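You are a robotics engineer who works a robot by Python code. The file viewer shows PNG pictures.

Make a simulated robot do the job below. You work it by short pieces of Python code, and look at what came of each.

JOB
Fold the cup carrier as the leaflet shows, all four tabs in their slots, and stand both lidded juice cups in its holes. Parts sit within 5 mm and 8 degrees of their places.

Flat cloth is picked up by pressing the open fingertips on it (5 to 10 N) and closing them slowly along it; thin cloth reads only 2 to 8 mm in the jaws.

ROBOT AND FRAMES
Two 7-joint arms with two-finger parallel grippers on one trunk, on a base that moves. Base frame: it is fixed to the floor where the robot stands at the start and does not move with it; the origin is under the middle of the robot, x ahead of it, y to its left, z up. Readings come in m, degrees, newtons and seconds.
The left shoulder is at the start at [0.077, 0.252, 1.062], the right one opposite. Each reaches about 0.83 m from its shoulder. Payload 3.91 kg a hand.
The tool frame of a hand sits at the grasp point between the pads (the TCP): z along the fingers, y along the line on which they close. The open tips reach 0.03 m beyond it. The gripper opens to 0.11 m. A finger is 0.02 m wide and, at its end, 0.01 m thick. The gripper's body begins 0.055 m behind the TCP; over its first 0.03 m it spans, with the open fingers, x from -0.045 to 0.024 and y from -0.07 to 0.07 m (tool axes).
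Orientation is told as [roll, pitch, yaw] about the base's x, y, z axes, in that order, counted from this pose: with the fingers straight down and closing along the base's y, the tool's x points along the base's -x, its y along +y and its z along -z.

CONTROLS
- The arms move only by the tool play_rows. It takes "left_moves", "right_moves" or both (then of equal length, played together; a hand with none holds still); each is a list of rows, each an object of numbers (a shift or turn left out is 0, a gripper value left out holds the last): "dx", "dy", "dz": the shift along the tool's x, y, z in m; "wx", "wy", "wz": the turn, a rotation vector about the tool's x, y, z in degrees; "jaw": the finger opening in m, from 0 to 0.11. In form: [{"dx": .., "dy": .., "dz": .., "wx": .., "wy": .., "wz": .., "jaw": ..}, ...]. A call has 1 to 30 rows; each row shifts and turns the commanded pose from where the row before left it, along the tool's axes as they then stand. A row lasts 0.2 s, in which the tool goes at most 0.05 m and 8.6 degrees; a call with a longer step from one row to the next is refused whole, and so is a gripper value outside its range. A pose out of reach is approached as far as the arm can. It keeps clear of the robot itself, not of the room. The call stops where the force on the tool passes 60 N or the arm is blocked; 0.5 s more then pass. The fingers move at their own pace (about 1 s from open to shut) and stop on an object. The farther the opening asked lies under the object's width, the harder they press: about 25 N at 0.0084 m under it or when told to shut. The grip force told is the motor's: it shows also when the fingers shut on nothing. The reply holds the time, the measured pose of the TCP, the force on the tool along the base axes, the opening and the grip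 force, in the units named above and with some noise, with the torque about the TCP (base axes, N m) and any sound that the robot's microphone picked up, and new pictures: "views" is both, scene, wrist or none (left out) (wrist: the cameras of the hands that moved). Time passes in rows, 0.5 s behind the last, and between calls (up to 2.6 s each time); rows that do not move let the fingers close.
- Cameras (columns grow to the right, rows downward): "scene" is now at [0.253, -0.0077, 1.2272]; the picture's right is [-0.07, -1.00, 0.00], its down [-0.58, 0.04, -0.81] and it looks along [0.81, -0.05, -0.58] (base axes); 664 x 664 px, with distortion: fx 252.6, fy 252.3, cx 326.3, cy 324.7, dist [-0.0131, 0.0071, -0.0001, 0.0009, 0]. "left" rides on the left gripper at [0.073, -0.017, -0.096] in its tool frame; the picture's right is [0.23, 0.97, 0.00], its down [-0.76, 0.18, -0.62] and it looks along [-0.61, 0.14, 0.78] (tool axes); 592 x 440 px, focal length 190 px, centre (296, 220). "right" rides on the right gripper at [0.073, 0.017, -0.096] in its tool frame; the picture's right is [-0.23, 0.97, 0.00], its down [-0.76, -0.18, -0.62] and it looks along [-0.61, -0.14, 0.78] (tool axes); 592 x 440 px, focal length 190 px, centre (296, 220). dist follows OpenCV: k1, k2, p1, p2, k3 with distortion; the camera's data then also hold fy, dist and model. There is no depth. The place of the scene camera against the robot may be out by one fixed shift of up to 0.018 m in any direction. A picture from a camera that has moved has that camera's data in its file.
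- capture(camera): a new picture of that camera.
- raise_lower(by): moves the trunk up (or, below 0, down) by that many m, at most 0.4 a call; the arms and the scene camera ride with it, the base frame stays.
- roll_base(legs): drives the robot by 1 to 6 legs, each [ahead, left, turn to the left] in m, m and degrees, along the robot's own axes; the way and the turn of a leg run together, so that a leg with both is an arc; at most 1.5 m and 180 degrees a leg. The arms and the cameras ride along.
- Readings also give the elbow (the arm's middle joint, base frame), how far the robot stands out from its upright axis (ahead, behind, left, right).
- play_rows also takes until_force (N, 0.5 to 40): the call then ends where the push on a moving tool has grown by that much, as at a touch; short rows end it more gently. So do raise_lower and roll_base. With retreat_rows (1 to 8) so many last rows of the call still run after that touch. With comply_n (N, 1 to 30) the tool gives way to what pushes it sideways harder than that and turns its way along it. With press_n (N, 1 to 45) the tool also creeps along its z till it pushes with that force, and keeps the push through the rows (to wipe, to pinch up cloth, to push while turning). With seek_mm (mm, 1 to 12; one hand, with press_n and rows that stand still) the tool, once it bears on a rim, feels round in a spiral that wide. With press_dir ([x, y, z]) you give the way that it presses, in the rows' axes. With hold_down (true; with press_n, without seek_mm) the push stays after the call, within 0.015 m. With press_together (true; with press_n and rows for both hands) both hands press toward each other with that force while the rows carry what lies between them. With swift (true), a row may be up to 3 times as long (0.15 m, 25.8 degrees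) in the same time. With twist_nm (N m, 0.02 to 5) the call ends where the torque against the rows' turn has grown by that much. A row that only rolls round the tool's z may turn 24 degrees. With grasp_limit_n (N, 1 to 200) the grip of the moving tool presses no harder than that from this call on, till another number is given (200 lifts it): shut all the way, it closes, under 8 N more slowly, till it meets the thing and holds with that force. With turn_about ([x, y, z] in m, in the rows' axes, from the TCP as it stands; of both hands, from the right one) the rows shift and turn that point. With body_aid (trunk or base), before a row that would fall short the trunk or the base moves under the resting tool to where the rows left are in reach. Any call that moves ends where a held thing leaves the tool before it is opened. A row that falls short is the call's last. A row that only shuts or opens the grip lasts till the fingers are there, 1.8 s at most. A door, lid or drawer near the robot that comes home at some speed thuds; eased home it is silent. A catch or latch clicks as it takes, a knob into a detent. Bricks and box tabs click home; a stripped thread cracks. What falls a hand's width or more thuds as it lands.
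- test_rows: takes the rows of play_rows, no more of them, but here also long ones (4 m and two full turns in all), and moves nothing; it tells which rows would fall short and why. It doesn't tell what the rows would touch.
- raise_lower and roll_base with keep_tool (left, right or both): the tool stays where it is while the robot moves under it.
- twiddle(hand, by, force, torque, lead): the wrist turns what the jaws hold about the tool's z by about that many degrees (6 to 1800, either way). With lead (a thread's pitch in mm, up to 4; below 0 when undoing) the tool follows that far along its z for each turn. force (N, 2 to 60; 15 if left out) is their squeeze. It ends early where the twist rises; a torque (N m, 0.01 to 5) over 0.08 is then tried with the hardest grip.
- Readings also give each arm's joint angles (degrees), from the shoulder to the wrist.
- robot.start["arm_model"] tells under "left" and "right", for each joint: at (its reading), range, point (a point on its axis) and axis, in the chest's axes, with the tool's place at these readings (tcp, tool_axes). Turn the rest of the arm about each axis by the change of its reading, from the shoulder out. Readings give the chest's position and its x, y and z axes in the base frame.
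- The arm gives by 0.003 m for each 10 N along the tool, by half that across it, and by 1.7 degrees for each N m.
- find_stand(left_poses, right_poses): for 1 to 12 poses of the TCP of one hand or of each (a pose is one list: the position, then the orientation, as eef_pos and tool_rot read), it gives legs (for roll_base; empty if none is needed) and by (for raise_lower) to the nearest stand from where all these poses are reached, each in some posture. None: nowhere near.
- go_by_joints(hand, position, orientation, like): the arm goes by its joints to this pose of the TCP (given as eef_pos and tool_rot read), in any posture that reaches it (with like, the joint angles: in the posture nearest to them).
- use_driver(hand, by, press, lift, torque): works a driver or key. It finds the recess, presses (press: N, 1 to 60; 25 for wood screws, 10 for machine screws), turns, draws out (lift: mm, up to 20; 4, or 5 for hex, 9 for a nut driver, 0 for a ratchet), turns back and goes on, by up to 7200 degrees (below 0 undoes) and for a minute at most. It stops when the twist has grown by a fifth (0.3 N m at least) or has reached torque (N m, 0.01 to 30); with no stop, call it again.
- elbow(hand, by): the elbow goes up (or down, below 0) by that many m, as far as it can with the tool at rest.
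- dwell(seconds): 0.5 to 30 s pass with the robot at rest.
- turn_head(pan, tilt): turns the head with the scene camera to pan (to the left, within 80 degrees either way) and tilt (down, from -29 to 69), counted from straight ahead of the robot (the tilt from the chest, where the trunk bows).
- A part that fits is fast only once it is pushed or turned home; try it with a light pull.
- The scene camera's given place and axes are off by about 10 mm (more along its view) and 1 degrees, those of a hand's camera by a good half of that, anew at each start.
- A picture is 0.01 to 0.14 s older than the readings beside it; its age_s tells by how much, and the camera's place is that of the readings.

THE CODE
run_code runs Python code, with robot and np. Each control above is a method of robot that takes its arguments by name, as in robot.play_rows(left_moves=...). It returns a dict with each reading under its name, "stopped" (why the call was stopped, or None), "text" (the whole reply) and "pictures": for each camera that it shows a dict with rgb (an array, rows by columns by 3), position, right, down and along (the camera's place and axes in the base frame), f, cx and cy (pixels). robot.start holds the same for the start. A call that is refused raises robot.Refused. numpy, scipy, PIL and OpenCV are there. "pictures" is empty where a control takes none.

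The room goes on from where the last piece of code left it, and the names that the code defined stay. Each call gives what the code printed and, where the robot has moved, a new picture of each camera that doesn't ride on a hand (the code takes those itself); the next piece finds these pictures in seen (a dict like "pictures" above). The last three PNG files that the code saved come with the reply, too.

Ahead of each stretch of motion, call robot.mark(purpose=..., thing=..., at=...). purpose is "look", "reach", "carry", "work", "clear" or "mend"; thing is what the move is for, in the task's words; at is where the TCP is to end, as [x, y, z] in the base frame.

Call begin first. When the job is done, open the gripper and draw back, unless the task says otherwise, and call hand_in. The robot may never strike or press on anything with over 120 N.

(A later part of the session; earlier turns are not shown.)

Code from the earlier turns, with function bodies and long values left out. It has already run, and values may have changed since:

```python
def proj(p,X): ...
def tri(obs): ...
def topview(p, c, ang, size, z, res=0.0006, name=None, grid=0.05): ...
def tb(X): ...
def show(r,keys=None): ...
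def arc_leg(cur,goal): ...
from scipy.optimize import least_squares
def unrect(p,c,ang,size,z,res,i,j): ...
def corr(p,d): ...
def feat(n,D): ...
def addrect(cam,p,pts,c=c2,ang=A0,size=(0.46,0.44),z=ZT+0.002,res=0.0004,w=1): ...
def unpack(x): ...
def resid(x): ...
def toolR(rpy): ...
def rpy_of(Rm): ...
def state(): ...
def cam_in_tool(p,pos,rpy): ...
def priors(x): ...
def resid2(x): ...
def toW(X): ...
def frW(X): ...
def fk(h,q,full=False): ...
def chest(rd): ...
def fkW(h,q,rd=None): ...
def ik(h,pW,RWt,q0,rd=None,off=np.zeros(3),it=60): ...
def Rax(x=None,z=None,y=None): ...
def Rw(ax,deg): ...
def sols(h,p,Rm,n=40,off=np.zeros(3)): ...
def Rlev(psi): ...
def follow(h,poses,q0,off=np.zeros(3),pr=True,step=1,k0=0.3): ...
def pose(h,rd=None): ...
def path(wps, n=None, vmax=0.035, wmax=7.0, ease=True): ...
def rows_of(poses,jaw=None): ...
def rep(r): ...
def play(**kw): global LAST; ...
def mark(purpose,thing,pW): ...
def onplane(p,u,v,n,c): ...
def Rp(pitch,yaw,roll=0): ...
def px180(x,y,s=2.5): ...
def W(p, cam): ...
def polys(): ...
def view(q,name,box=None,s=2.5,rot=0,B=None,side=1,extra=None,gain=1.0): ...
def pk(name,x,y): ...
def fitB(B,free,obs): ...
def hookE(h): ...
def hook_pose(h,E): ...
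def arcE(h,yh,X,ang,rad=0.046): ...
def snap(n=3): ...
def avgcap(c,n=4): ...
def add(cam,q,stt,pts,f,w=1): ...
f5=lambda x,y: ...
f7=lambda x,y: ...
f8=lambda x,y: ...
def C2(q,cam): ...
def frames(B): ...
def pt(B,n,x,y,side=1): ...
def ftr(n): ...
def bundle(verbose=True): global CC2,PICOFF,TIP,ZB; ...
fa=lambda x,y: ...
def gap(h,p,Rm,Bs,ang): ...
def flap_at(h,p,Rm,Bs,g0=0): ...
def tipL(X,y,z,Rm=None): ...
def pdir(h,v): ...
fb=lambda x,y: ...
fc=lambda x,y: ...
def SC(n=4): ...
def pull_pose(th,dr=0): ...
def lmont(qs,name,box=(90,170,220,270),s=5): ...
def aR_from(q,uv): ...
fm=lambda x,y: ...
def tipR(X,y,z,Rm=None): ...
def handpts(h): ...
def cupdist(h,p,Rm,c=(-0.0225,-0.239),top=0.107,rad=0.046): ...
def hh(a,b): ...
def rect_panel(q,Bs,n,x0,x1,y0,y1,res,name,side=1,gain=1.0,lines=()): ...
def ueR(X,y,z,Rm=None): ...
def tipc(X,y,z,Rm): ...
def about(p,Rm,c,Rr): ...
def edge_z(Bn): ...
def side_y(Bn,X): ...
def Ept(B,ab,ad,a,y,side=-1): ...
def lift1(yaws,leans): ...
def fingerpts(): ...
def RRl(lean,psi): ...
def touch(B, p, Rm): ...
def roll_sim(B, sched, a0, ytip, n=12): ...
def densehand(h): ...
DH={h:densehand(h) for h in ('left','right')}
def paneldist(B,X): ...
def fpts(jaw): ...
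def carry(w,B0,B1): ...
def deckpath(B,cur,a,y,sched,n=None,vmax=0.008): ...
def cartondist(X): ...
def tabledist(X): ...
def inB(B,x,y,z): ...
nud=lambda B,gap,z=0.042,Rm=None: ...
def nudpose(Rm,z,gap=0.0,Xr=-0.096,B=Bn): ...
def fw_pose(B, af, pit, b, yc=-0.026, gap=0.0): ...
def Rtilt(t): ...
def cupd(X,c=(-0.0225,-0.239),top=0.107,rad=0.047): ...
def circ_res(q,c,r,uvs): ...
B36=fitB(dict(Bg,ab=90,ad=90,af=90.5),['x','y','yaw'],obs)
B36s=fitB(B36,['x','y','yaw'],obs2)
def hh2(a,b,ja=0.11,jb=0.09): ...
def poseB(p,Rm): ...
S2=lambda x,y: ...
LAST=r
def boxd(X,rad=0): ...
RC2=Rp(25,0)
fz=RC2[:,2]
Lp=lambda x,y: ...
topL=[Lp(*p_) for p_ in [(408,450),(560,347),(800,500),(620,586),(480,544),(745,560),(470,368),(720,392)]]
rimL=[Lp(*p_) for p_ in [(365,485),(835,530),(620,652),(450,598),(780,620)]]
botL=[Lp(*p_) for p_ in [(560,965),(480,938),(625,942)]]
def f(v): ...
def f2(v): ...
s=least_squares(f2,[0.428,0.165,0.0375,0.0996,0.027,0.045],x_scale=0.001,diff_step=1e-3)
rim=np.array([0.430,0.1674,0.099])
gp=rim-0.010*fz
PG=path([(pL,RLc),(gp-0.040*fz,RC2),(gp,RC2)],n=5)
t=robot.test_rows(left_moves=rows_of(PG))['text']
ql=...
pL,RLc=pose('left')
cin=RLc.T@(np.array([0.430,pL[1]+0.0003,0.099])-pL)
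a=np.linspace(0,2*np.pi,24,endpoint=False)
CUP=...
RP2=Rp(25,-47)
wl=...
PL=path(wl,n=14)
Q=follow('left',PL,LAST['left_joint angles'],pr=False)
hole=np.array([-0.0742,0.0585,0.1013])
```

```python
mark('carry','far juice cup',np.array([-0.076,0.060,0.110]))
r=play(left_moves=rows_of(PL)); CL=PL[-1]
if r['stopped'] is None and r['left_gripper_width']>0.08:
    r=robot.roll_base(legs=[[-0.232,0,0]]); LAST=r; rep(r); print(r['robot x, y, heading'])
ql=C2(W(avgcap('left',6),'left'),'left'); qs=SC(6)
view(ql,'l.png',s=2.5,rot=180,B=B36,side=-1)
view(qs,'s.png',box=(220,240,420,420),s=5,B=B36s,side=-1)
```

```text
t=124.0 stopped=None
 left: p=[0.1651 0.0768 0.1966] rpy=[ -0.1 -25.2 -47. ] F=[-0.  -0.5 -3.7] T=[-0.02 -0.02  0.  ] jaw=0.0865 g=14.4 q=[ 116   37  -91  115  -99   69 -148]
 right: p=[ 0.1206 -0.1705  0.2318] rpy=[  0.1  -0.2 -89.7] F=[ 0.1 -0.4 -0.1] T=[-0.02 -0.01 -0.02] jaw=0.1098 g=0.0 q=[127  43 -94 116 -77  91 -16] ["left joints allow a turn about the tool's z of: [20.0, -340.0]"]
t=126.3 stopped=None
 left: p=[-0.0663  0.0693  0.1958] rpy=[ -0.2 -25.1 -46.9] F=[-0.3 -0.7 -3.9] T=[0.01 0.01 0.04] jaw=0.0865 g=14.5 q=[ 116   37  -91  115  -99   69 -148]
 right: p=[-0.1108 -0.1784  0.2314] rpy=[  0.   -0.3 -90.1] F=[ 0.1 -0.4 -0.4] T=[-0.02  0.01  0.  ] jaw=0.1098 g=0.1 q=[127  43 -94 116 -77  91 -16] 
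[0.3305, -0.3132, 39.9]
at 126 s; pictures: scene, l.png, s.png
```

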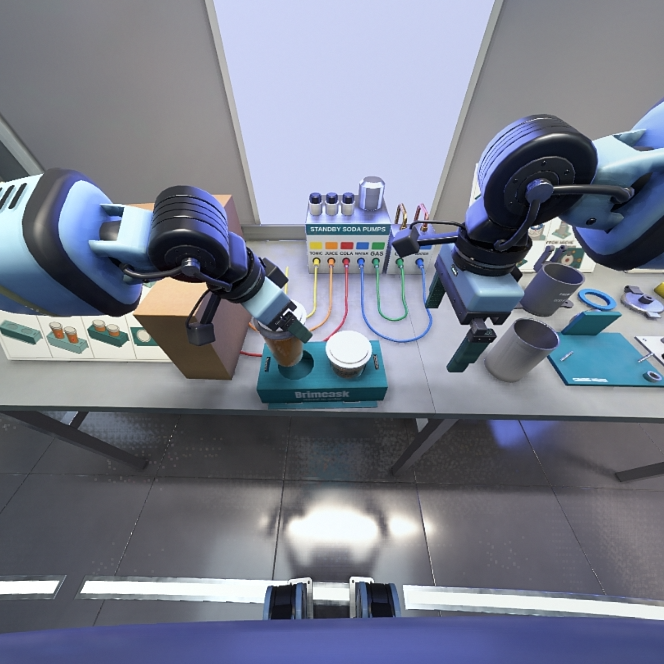

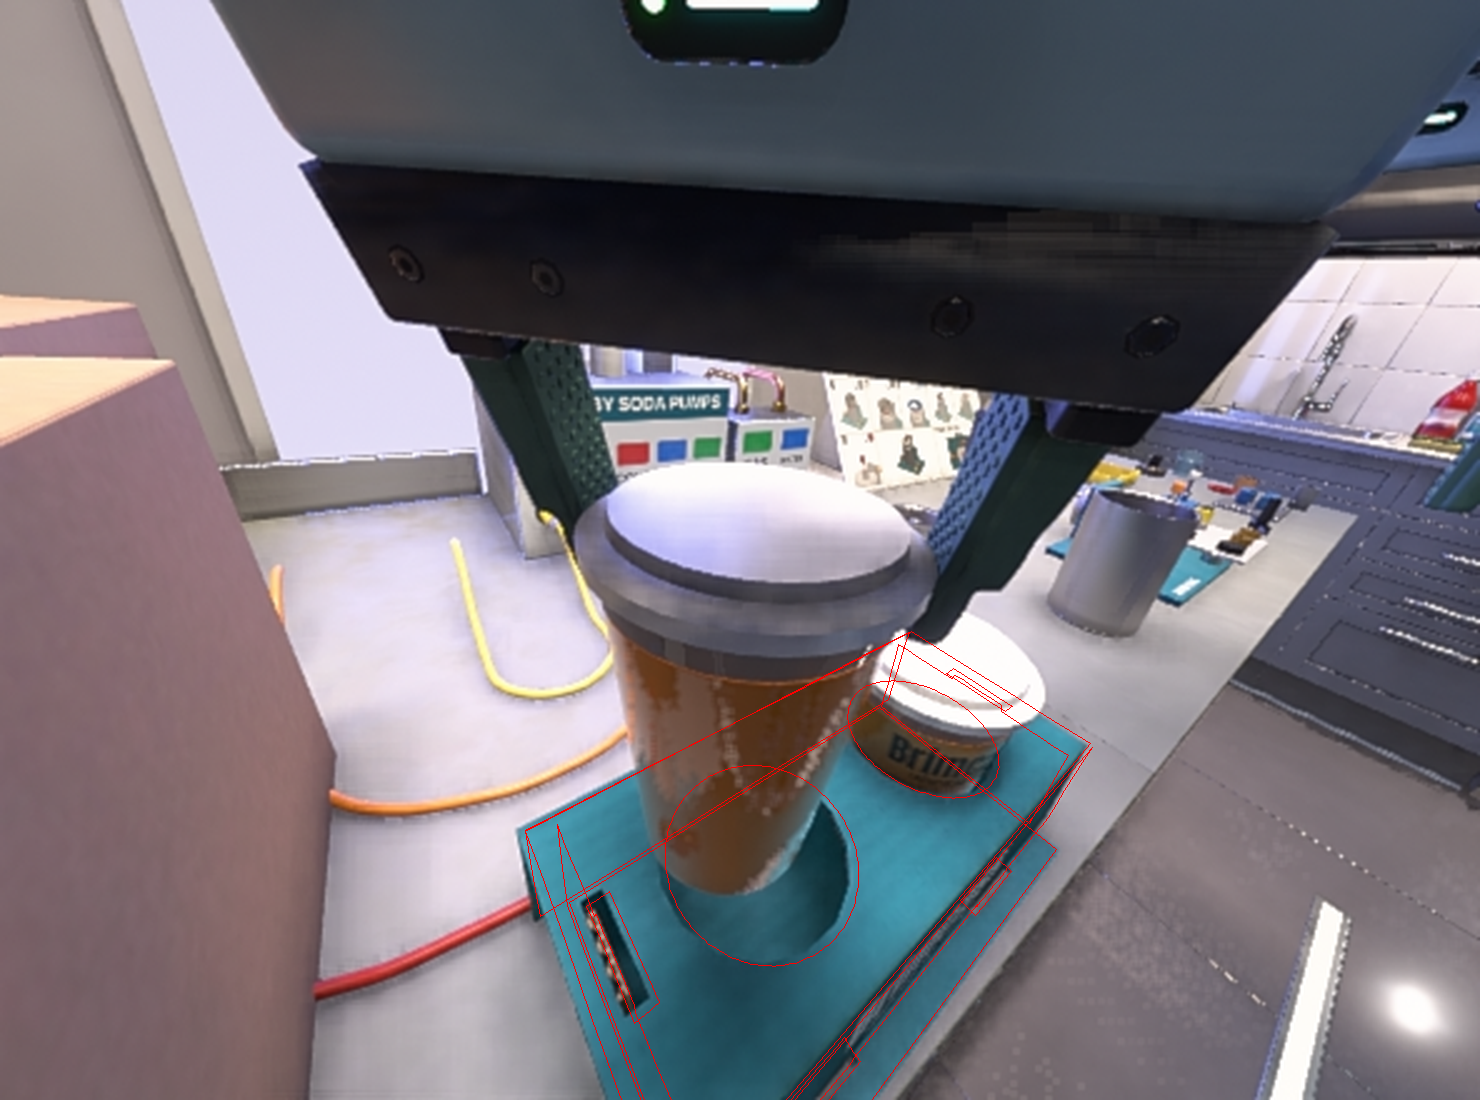

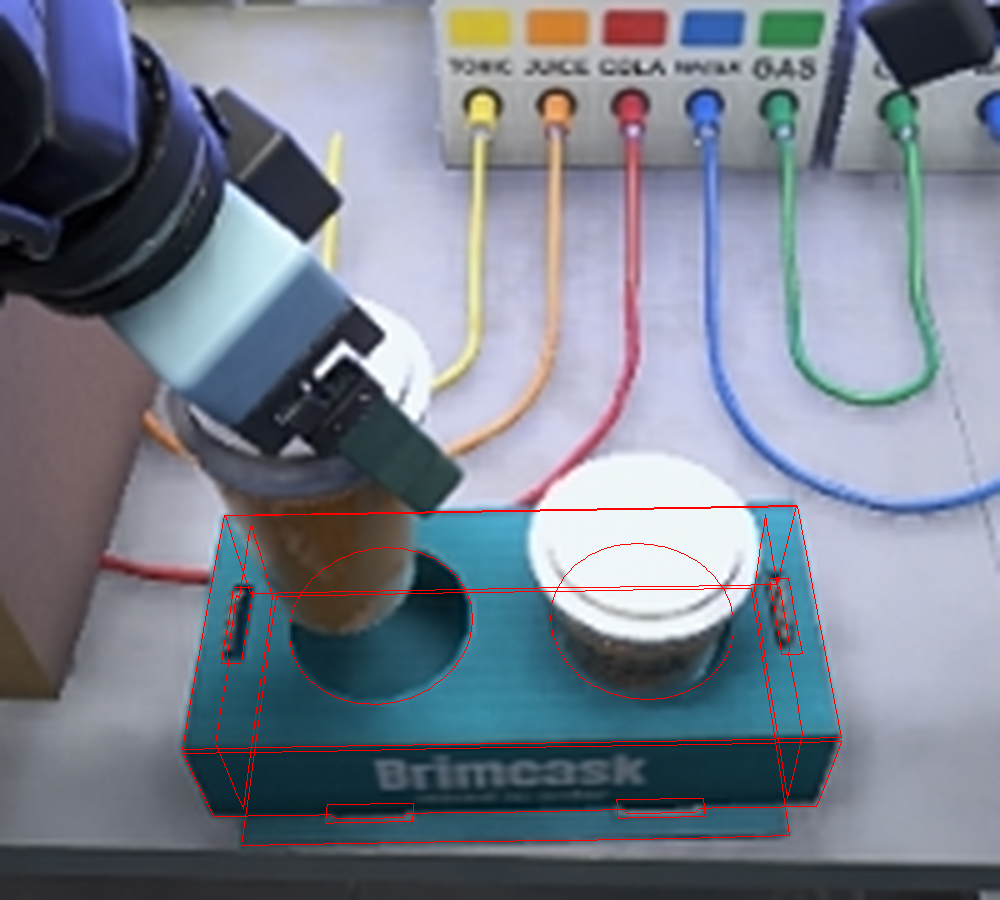

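```python
view(ql,'l.png',box=(150,20,400,260),s=5,rot=180,gain=1.4)
obs=[(ql,ftr('bdL-'),px180(517,830)),(ql,ftr('dfR-'),px180(1089,741)),(ql,ftr('dslotL-'),px180(615,955)),(ql,ftr('FR'),px180(1055,848))]
B37=fitB(B36,['x','y','yaw'],obs); print(pt(B37,*ftr('holeL-')).round(4))
pL,RLc=pose('left'); print('cup rim by grasp',(pL+RLc@cin).round(4))
```

```text
res [-0.8 -0.9  0.7 -1.3  0.3  0.5  0.   0.3]
{'x': -0.017, 'y': 0.0093, 'yaw': 2.1489, 'aL': 90, 'aR': 92.4838, 'ab': 90, 'ad': 90, 'af': 90.5, 'z': -0.003, 'pitch': 0, 'roll': 0}
[-0.0742  0.0599  0.06  ]
cup rim by grasp [-0.0645  0.0677  0.1869]
at 126 s; pictures: l.png
```

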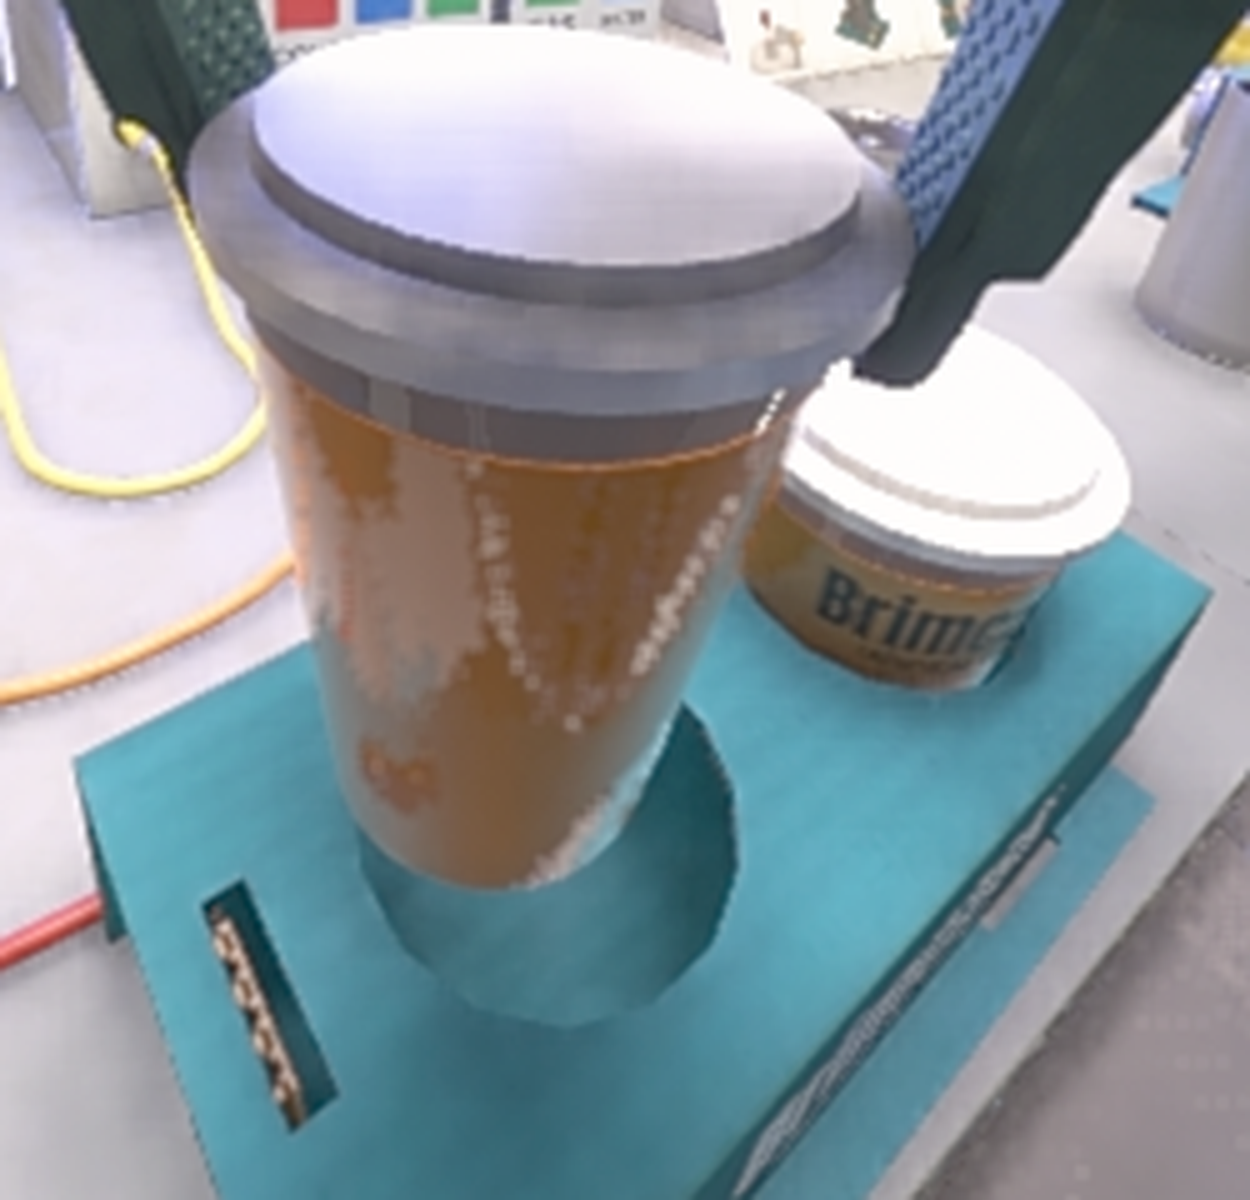

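```python
Lp=lambda x,y:pk('l.png',x,y)
holeP=[Lp(*p_) for p_ in [(738,840),(715,745),(690,708),(718,935),(655,1000),(570,1026),(470,1000),(400,930),(362,855)]]
s=least_squares(lambda v:circ_res(ql,(v[0],v[1],0.060),v[2],holeP),[-0.074,0.06,0.036],x_scale=0.001,diff_step=1e-3); print(s.x.round(4),s.fun.round(1)); hc=s.x[:2]
topL=[Lp(*p_) for p_ in [(254,115),(480,24),(860,180),(620,266),(380,222),(790,240),(330,46),(720,62)]]
rimL=[Lp(*p_) for p_ in [(189,180),(915,240),(620,371),(350,316),(830,333)]]
botL=[Lp(*p_) for p_ in [(490,890),(400,862),(590,864),(350,800)]]
s=least_squares(lambda v:np.r_[circ_res(ql,(v[0],v[1],v[2]),0.0374,topL),circ_res(ql,(v[0],v[1],v[2]-0.006),0.045,rimL),circ_res(ql,(v[0],v[1],v[2]-0.1107),v[3],botL)],[-0.0645,0.0677,0.195,0.03],x_scale=0.001,diff_step=1e-3); print(s.x.round(4),s.fun.round(1)); cc=s.x
print('shift',(hc-cc[:2]).round(4))
```

```text
[-0.0732  0.06    0.0362] [-0.3  0.1  0.1  0.1 -0.1  0.3  0.1 -0.7  0.4]
[-0.0643  0.0706  0.1994  0.0326] [ 0.3  0.1 -0.5  0.1  0.1 -0.7 -0.1  0.1  0.3 -0.2  0.6 -0.3 -0.5  1.2  0.4  0.8 -2.6]
shift [-0.0089 -0.0106]
at 126 s; pictures: none, as the robot has not moved
```

```python
pL,RLc=pose('left')
tgt=np.array([-0.0761,0.0596,0.176])
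PL=path([(pL,RLc),(np.array([-0.0735,0.062,0.187]),RLc),(tgt,RLc)],n=3)
mark('carry','far juice cup',np.array([-0.076,0.060,0.110]))
r=play(left_moves=rows_of(PL))
ql=C2(W(avgcap('left',6),'left'),'left'); qs=SC(6)
view(ql,'l.png',box=(150,20,400,260),s=5,rot=180,gain=1.4)
view(qs,'s.png',box=(250,290,400,410),s=7)
```

```text
t=127.3 stopped=None
 left: p=[-0.0772  0.0622  0.1767] rpy=[ -0.1 -25.2 -46.9] F=[-0.1 -0.3 -4. ] T=[-0.02 -0.04  0.02] jaw=0.0865 g=14.8 q=[ 114   36  -92  117 -102   68 -145]
 right: p=[-0.1114 -0.1783  0.2316] rpy=[  0.   -0.2 -89.7] F=[-0.3  0.6 -0.9] T=[ 0.01  0.01 -0.01] jaw=0.1098 g=0.0 q=[127  43 -94 116 -77  91 -16] ["left joints allow a turn about the tool's z of: [30.0, -340.0]"]
at 127 s; pictures: scene, l.png, s.png
```

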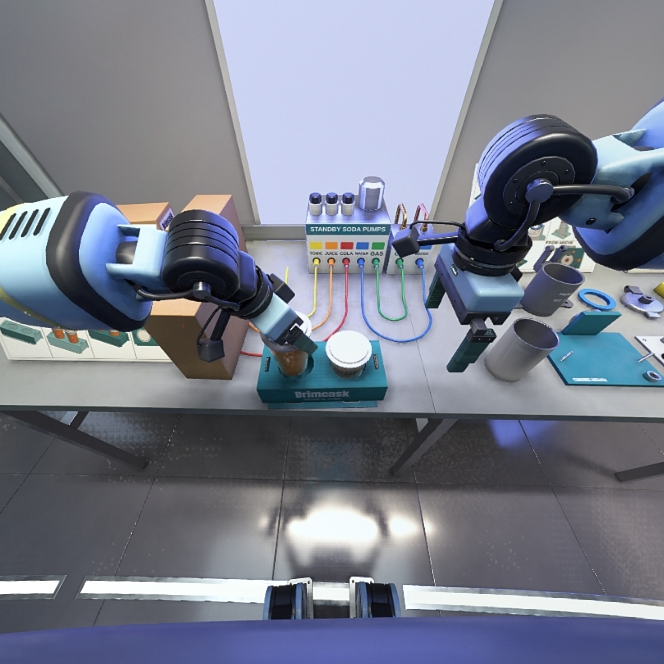

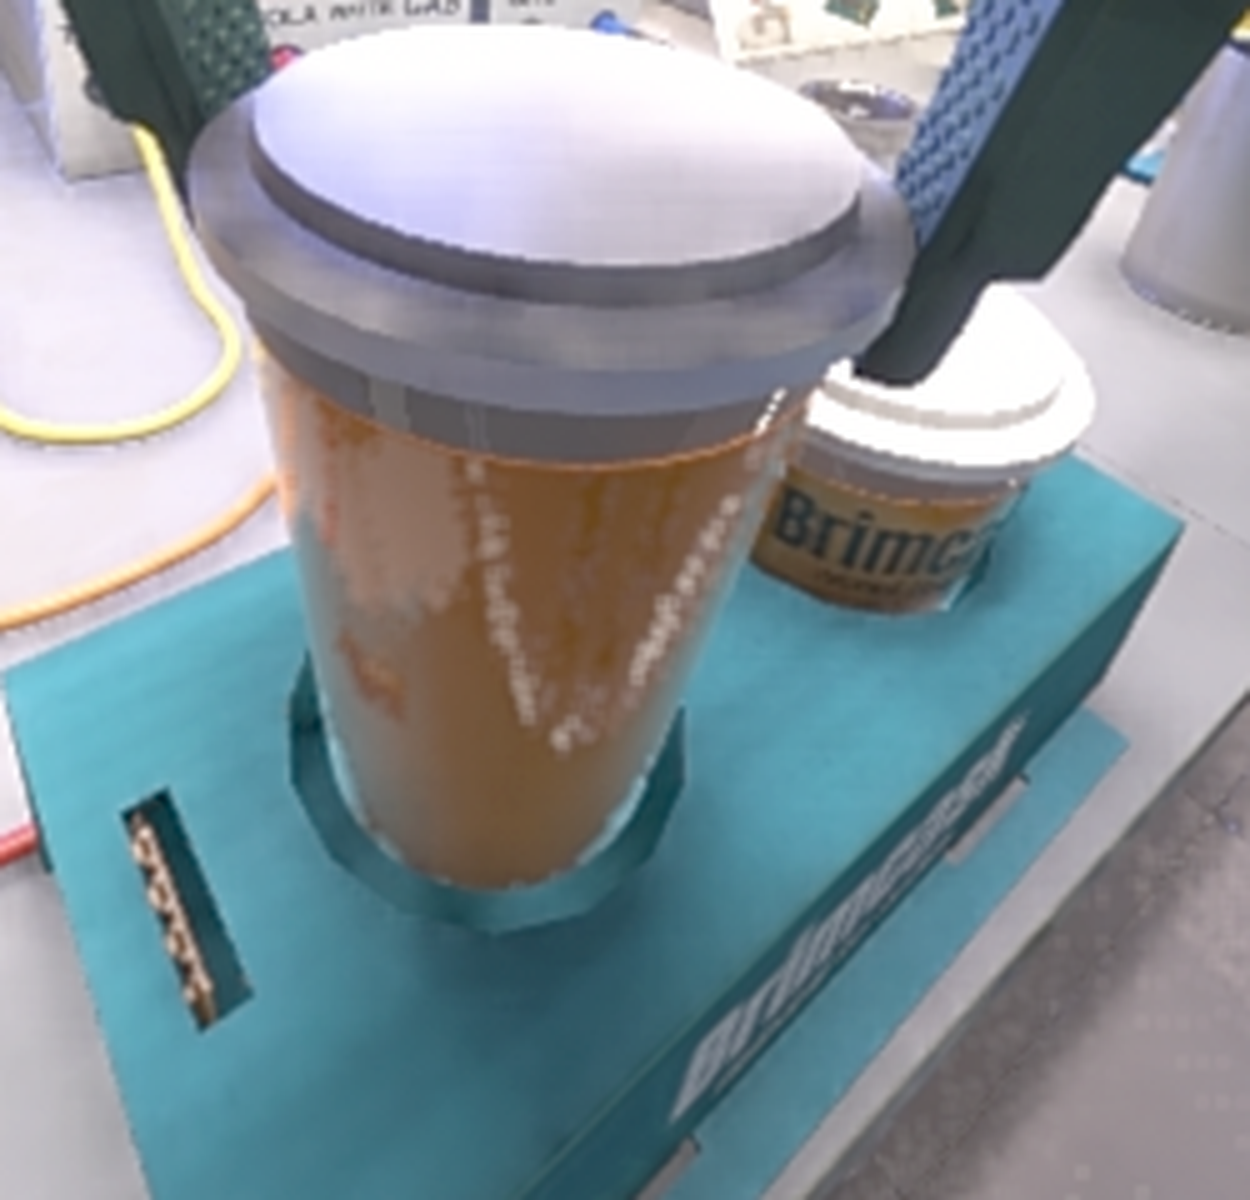

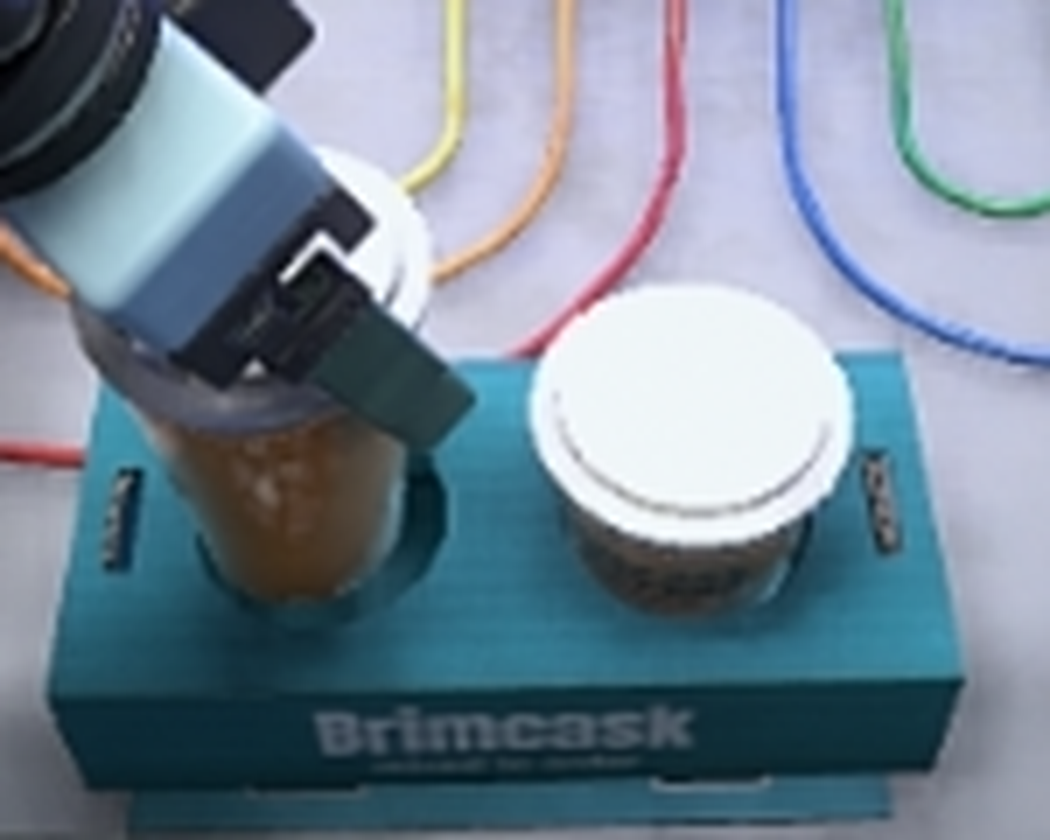

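```python
pL,RLc=pose('left')
PL=path([(pL,RLc),(np.array([-0.0761,0.0598,0.170]),RLc),(np.array([-0.0759,0.0595,0.122]),RLc)],n=6)
mark('carry','far juice cup',np.array([-0.076,0.060,0.110]))
r=play(left_moves=rows_of(PL))
pL,RLc=pose('left')
PL=path([(pL,RLc),(np.array([-0.0759,0.0597,0.105]),RLc)],n=7,ease=False)
r=play(left_moves=rows_of(PL),until_force=3.5)
ql=C2(W(avgcap('left',6),'left'),'left'); qs=SC(6)
view(ql,'l.png',box=(110,20,440,260),s=4,rot=180,gain=1.4)
view(qs,'s.png',box=(250,290,400,410),s=7)
```

```text
t=128.9 stopped=None
 left: p=[-0.0743  0.0581  0.1223] rpy=[  0.  -25.2 -46.9] F=[ 0.4 -0.7 -2.5] T=[-0.03 -0.08  0.06] jaw=0.0865 g=14.8 q=[ 108   35  -95  116 -110   64 -144]
 right: p=[-0.1113 -0.1784  0.2316] rpy=[  0.1  -0.3 -89.9] F=[-0.4  0.4  0.2] T=[0.02 0.02 0.01] jaw=0.1098 g=0.1 q=[127  43 -94 116 -77  91 -16] ["left joints allow a turn about the tool's z of: [30.0, -350.0]"]
t=130.8 stopped=stopped in row 7 (left hand): the force on the tool changed by as much as was asked; the commanded pose now lies on the row's line, as far along as the tool got
 left: p=[-0.0765  0.0584  0.113 ] rpy=[ -0.1 -25.2 -46.9] F=[ 0.3 -0.1 -2.9] T=[ 0.02 -0.01 -0.03] jaw=0.0865 g=15.0 q=[ 107   35  -96  116 -111   63 -144]
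 right: p=[-0.1115 -0.1783  0.2322] rpy=[  0.1  -0.2 -89.8] F=[0.2 0.6 0.2] T=[0.   0.02 0.  ] jaw=0.1098 g=0.0 q=[127  43 -94 116 -77  91 -16] ["left joints allow a turn about the tool's z of: [30.0, -360.0]", "stopped in row 7 (left hand): the force on the tool changed by as much as was asked; the commanded pose now lies on the row's line, as far along as the tool got"]
at 131 s; pictures: scene, l.png, s.png
```

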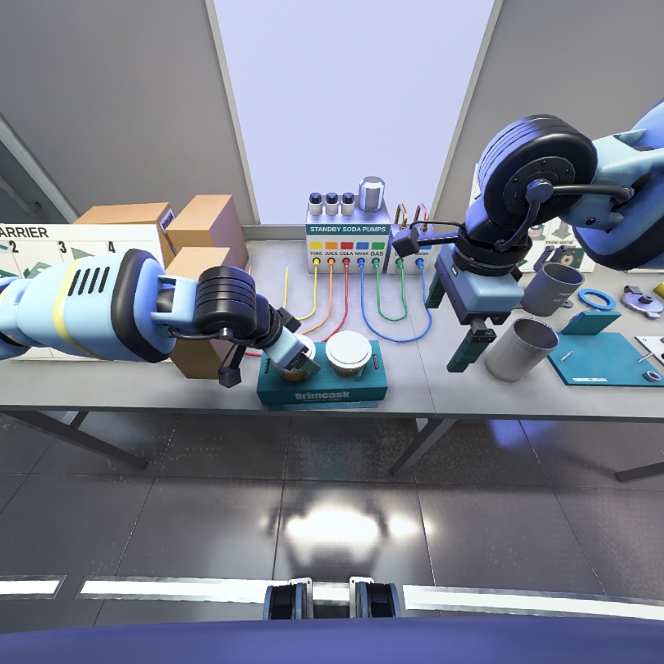

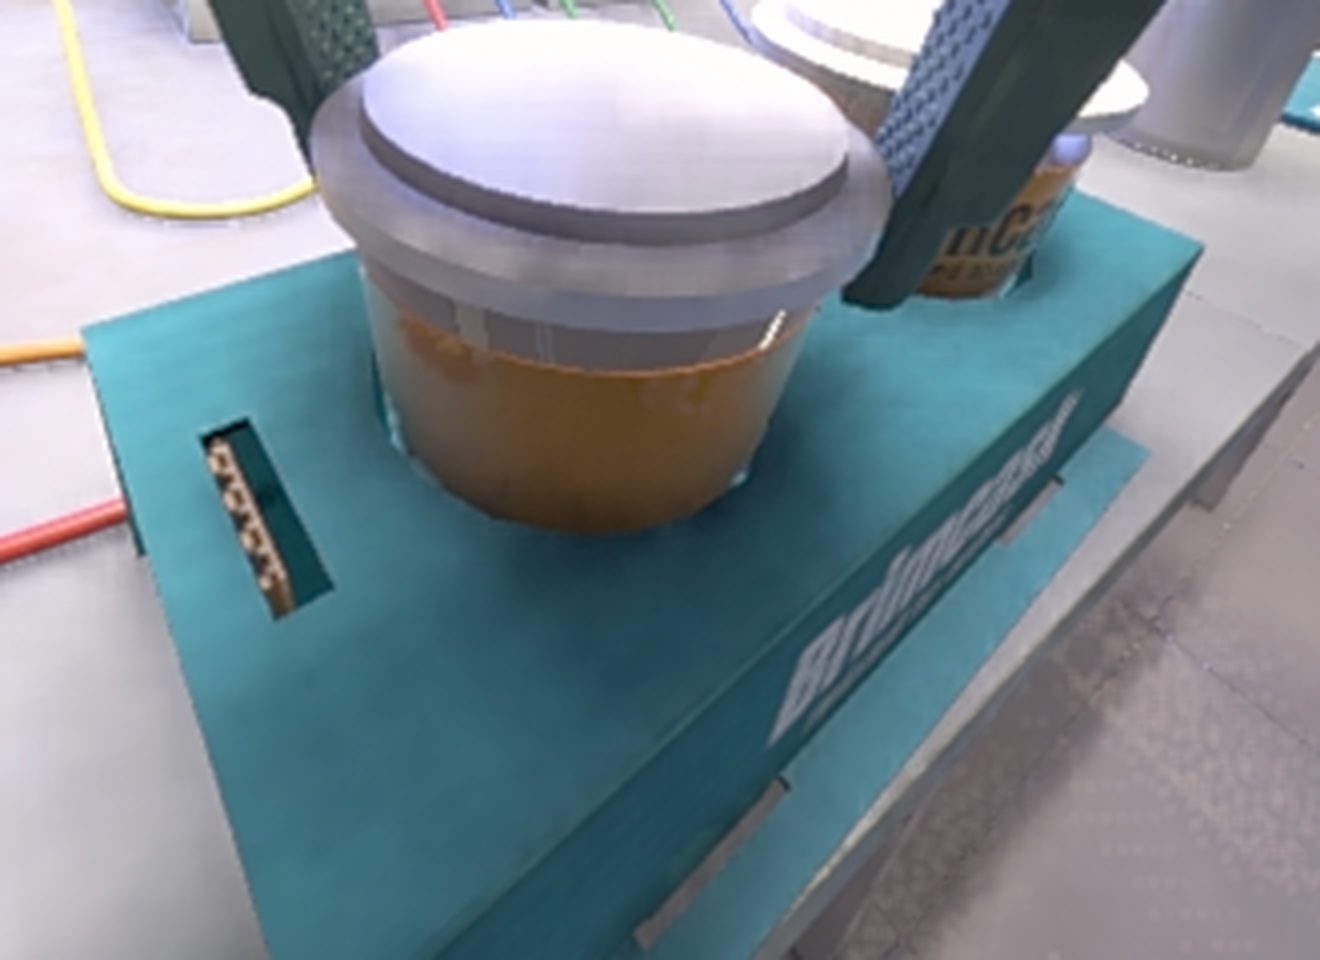

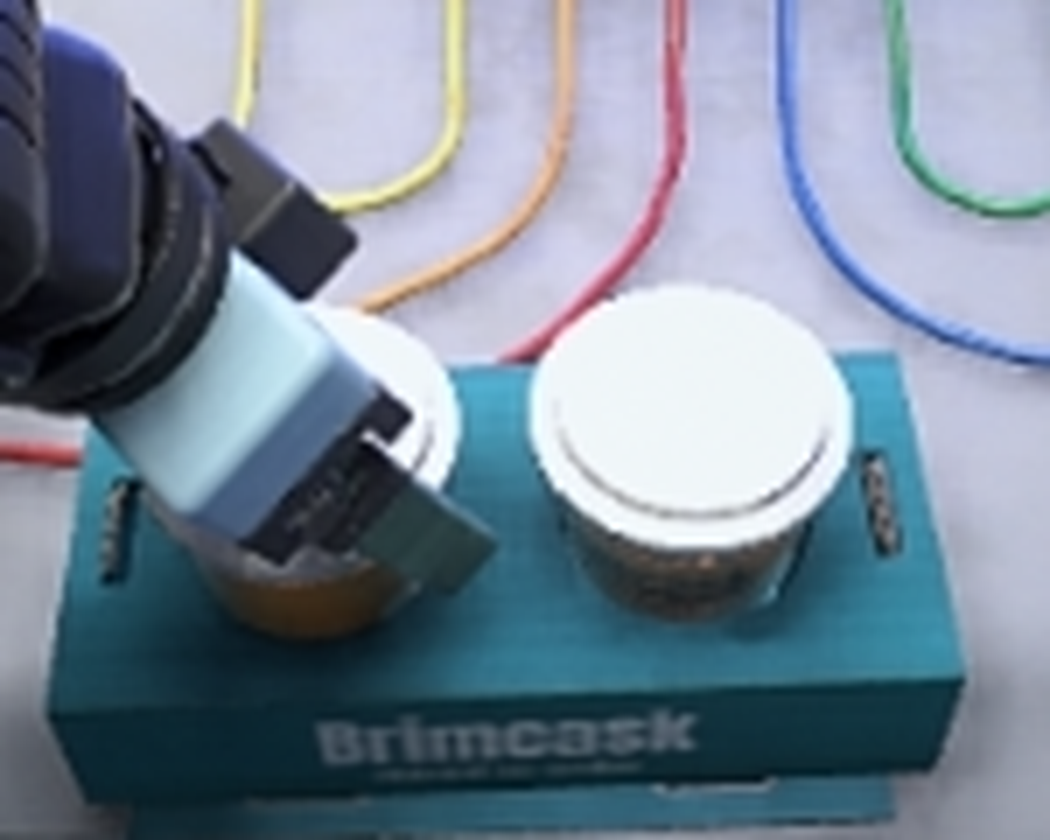

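```python
pL,RLc=pose('left'); fz=RLc[:,2]
w0=(pL+np.array([0.0005,0,-0.003]),RLc)
wl=[w0,(w0[0]+np.array([-0.004,0.005,0.045]),RLc),(np.array([-0.105,0.085,0.21]),Rp(20,-42)),(np.array([-0.135,0.115,0.265]),Rp(14,-35))]
PL=path(wl,n=8)
print([cupd(w[0]+np.r_[DH['left'],fpts(0.108)]@w[1].T,c=(-0.070,-0.047),top=0.110,rad=0.045) for w in PL],[boxd(w[0]+np.r_[DH['left'],fpts(0.108)]@w[1].T)['front'] for w in PL])
rl=rows_of([(pL,RLc),w0])+[{},dict(jaw=0.108)]+rows_of(PL,0.108)
t=robot.test_rows(left_moves=rl)['text']; print(t)
if 'fall short' not in t:
    mark('clear','far juice cup',PL[-1][0])
    r=play(left_moves=rl); CL=PL[-1]
    ql=C2(W(avgcap('left',8),'left'),'left'); qs=SC(8)
    view(ql,'l.png',s=2.5,rot=180,gain=1.2)
    view(qs,'s.png',box=(245,310,400,420),s=8)
```

```text
[0.014, 0.015, 0.024, 0.045, 0.07, 0.096, 0.119, 0.139, 0.155] [0.043, 0.043, 0.047, 0.052, 0.053, 0.056, 0.05, 0.045, 0.045]
every row is in reach
t=133.6 stopped=None
 left: p=[-0.134   0.1149  0.2621] rpy=[ -0.2 -14.1 -35. ] F=[-0.1 -0.1 -0.4] T=[ 0.01 -0.02 -0.02] jaw=0.1078 g=0.0 q=[ 125   41  -86  123  -84   86 -134]
 right: p=[-0.1117 -0.1782  0.2322] rpy=[  0.1  -0.2 -89.8] F=[-0.4 -0.8 -0.1] T=[ 0.01  0.01 -0.01] jaw=0.1098 g=0.0 q=[127  43 -94 116 -78  91 -16] ["left joints allow a turn about the tool's z of: [30.0, -320.0]"]
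at 134 s; pictures: scene, l.png, s.png
```

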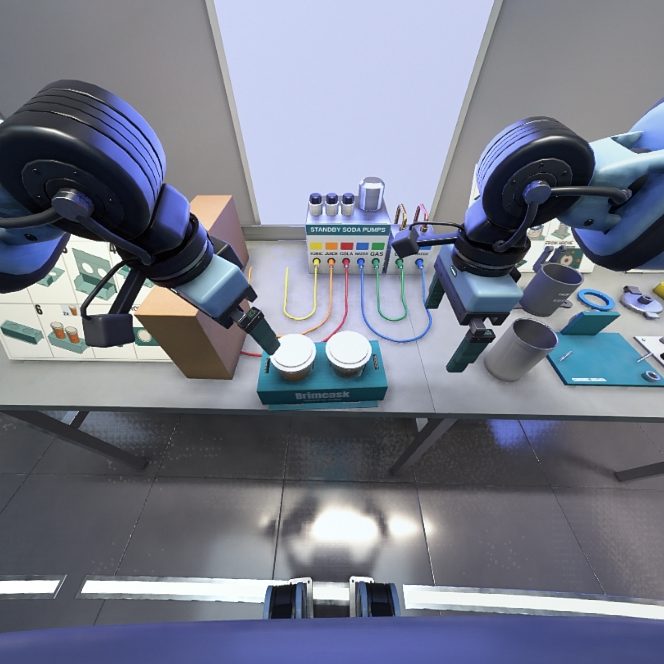

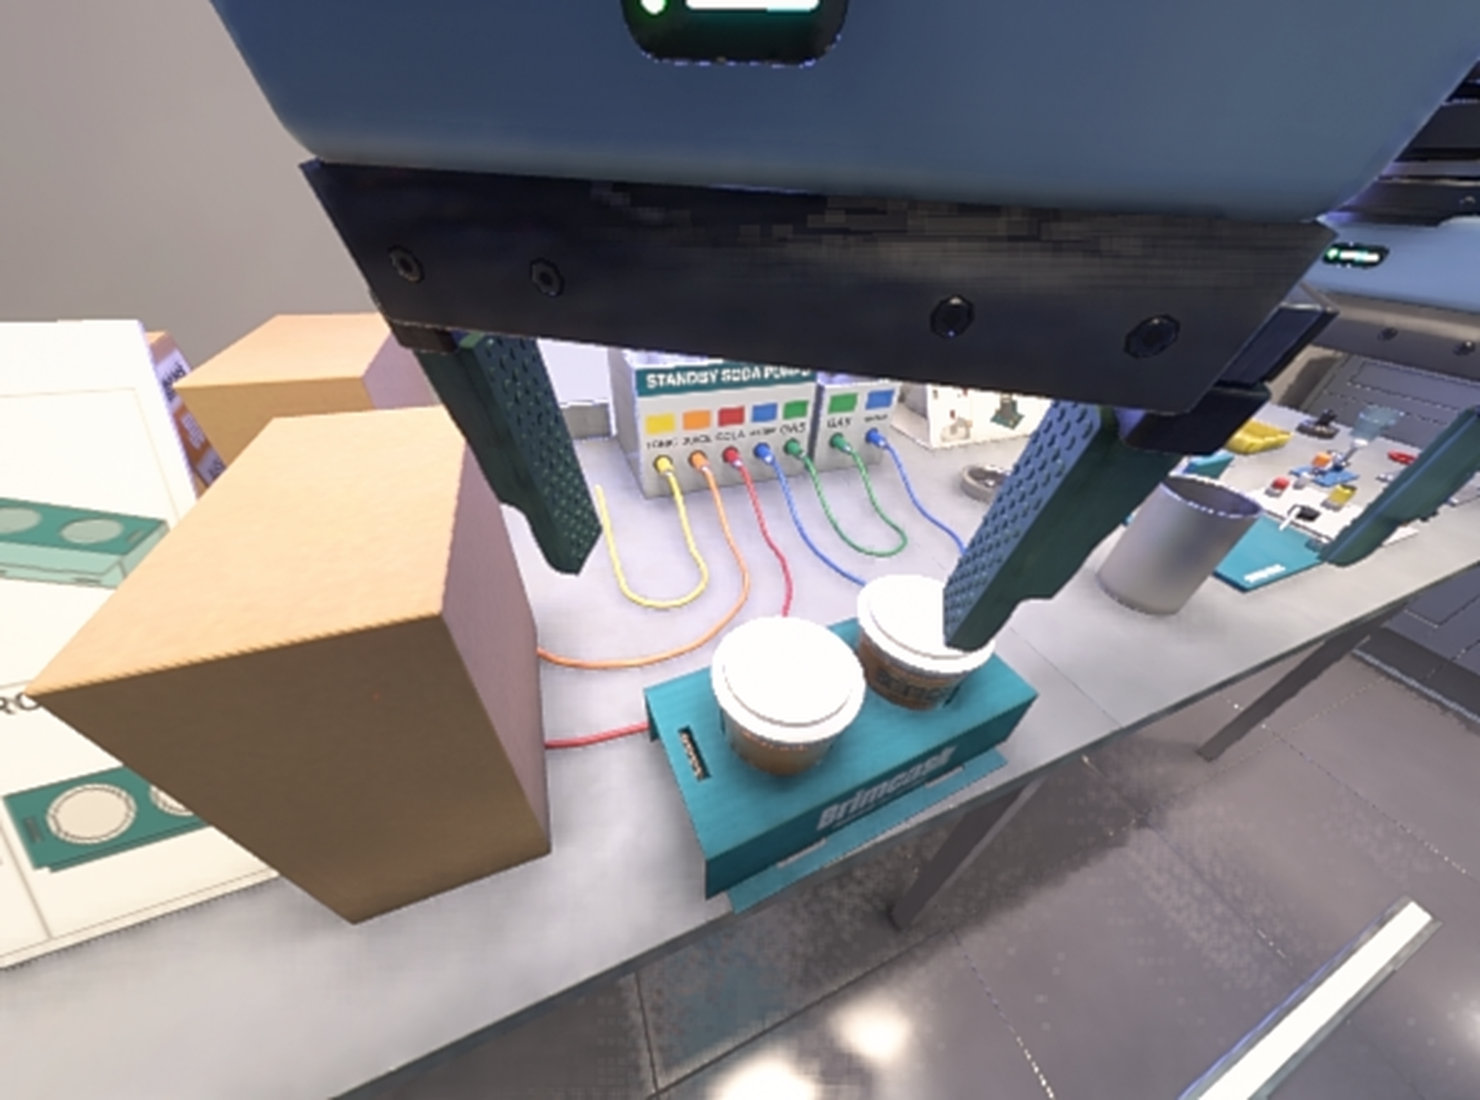

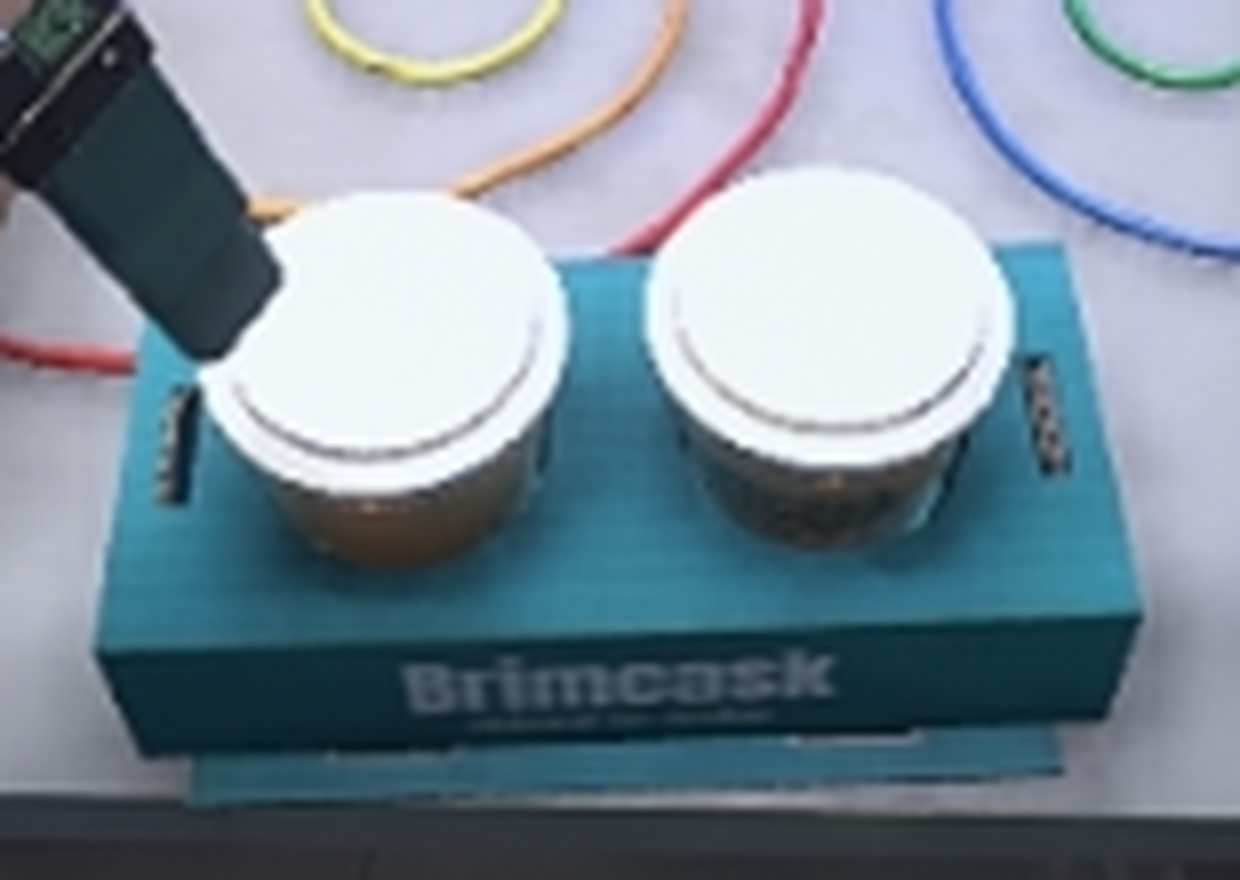

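```python
Sx=lambda x,y:pk('s.png',x,y)
obs=[(ql,ftr('bdL-'),px180(644,690)),(ql,ftr('dfL-'),px180(706,859)),(ql,ftr('dfR-'),px180(1036,695)),(ql,ftr('farL-'),px180(707,899)),(ql,ftr('FL'),px180(735,912)),(ql,ftr('FR'),px180(1008,762)),(ql,ftr('stripL-'),px180(651,740))]
Bl=fitB(B37,['x','y','yaw','ab','ad','af'],obs)
obs2=[(qs,ftr('bdR-'),Sx(1062,243)),(qs,ftr('dfL-'),Sx(95,653)),(qs,ftr('dfR-'),Sx(1142,613)),(qs,ftr('farL-'),Sx(138,758)),(qs,ftr('farR-'),Sx(1106,718)),(qs,ftr('FL'),Sx(186,806)),(qs,ftr('FR'),Sx(1064,771))]
Bs=fitB(B37,['x','y','yaw','ab','ad','af'],obs2)
Bs0=fitB(dict(B37,ab=90,ad=90,af=91),['x','y','yaw'],obs2)
for nm,top,rim_ in [('L',[(380,457),(280,425),(490,410),(537,330),(400,192)],[(568,325),(370,497),(205,385),(500,450)]),('R',[(830,430),(715,385),(945,390),(676,305),(984,320),(820,167)],[(646,305),(1015,315),(835,469),(710,425),(950,432)])]:
    s=least_squares(lambda v:np.r_[circ_res(qs,(v[0],v[1],0.110),0.0374,[Sx(*p_) for p_ in top]),circ_res(qs,(v[0],v[1],0.103),0.045,[Sx(*p_) for p_ in rim_])],[-0.075,0.05 if nm=='L' else -0.05],x_scale=0.001,diff_step=1e-3)
    print(nm,'lid',s.x.round(4),'hole',pt(Bs0,*ftr('hole'+nm+'-')).round(4),s.fun.round(1))
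view(ql,'l.png',box=(165,65,345,220),s=7,rot=180,gain=1.4)
```

```text
res [-0.2  0.8 -0.6 -0.  -0.2 -0.1  0.4 -0.1  0.2 -0.4  0.4  0.2  0.2 -0. ]
{'x': -0.0212, 'y': 0.0098, 'yaw': 2.875, 'aL': 90, 'aR': 92.4838, 'ab': 88.3536, 'ad': 93.073, 'af': 89.6269, 'z': -0.003, 'pitch': 0, 'roll': 0}
res [ 0.   0.1 -0.3 -0.   0.2 -0.2  0.5 -0.  -0.3  0.1 -0.1  0.   0.  -0.1]
{'x': -0.0247, 'y': 0.0096, 'yaw': 3.2881, 'aL': 90, 'aR': 92.4838, 'ab': 88.7225, 'ad': 91.4201, 'af': 90.9458, 'z': -0.003, 'pitch': 0, 'roll': 0}
res [ 0.1  0.3 -0.4  0.2  0.2 -0.1  0.5  0.2 -0.2  0.3 -0.  -0.4 -0.  -0.5]
{'x': -0.0238, 'y': 0.0097, 'yaw': 3.3085, 'aL': 90, 'aR': 92.4838, 'ab': 90, 'ad': 90, 'af': 91, 'z': -0.003, 'pitch': 0, 'roll': 0}
L lid [-0.0775  0.0601] hole [-0.082   0.0592  0.06  ] [ 0.8 -0.4  0.3 -0.2 -0.1 -0.7  0.  -0.8 -0.5]
R lid [-0.069  -0.0455] hole [-0.0759 -0.0461  0.06  ] [ 0.8  0.6  0.1 -0.3 -0.4  0.2 -0.7 -0.2 -0.  -0.5 -0.7]
at 134 s; pictures: l.png
```

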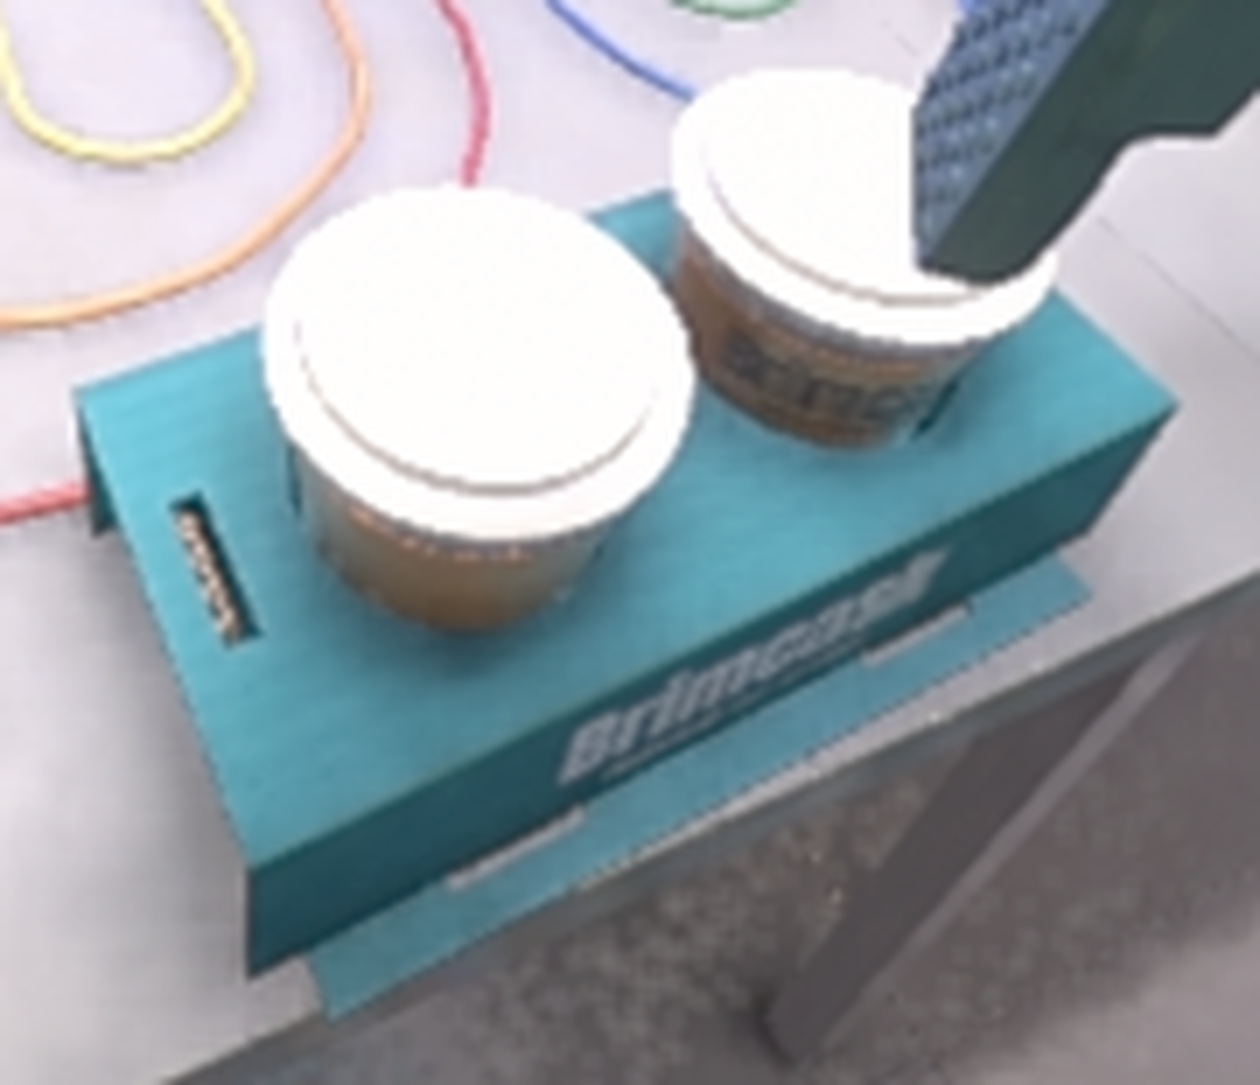

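```python
from PIL import Image
import numpy as np
for c in ['scene','left','right']:
    r=robot.capture(camera=c)
    p=r['pictures'][c]
    im=Image.fromarray(np.asarray(p['rgb']).astype('uint8'))
    im=im.resize((im.width*2,im.height*2),Image.LANCZOS)
    im.save(f'final_{c}.png')
print(r['text'])
```

```text
taken
at 134 s; pictures: final_scene.png, final_left.png, final_right.png
```

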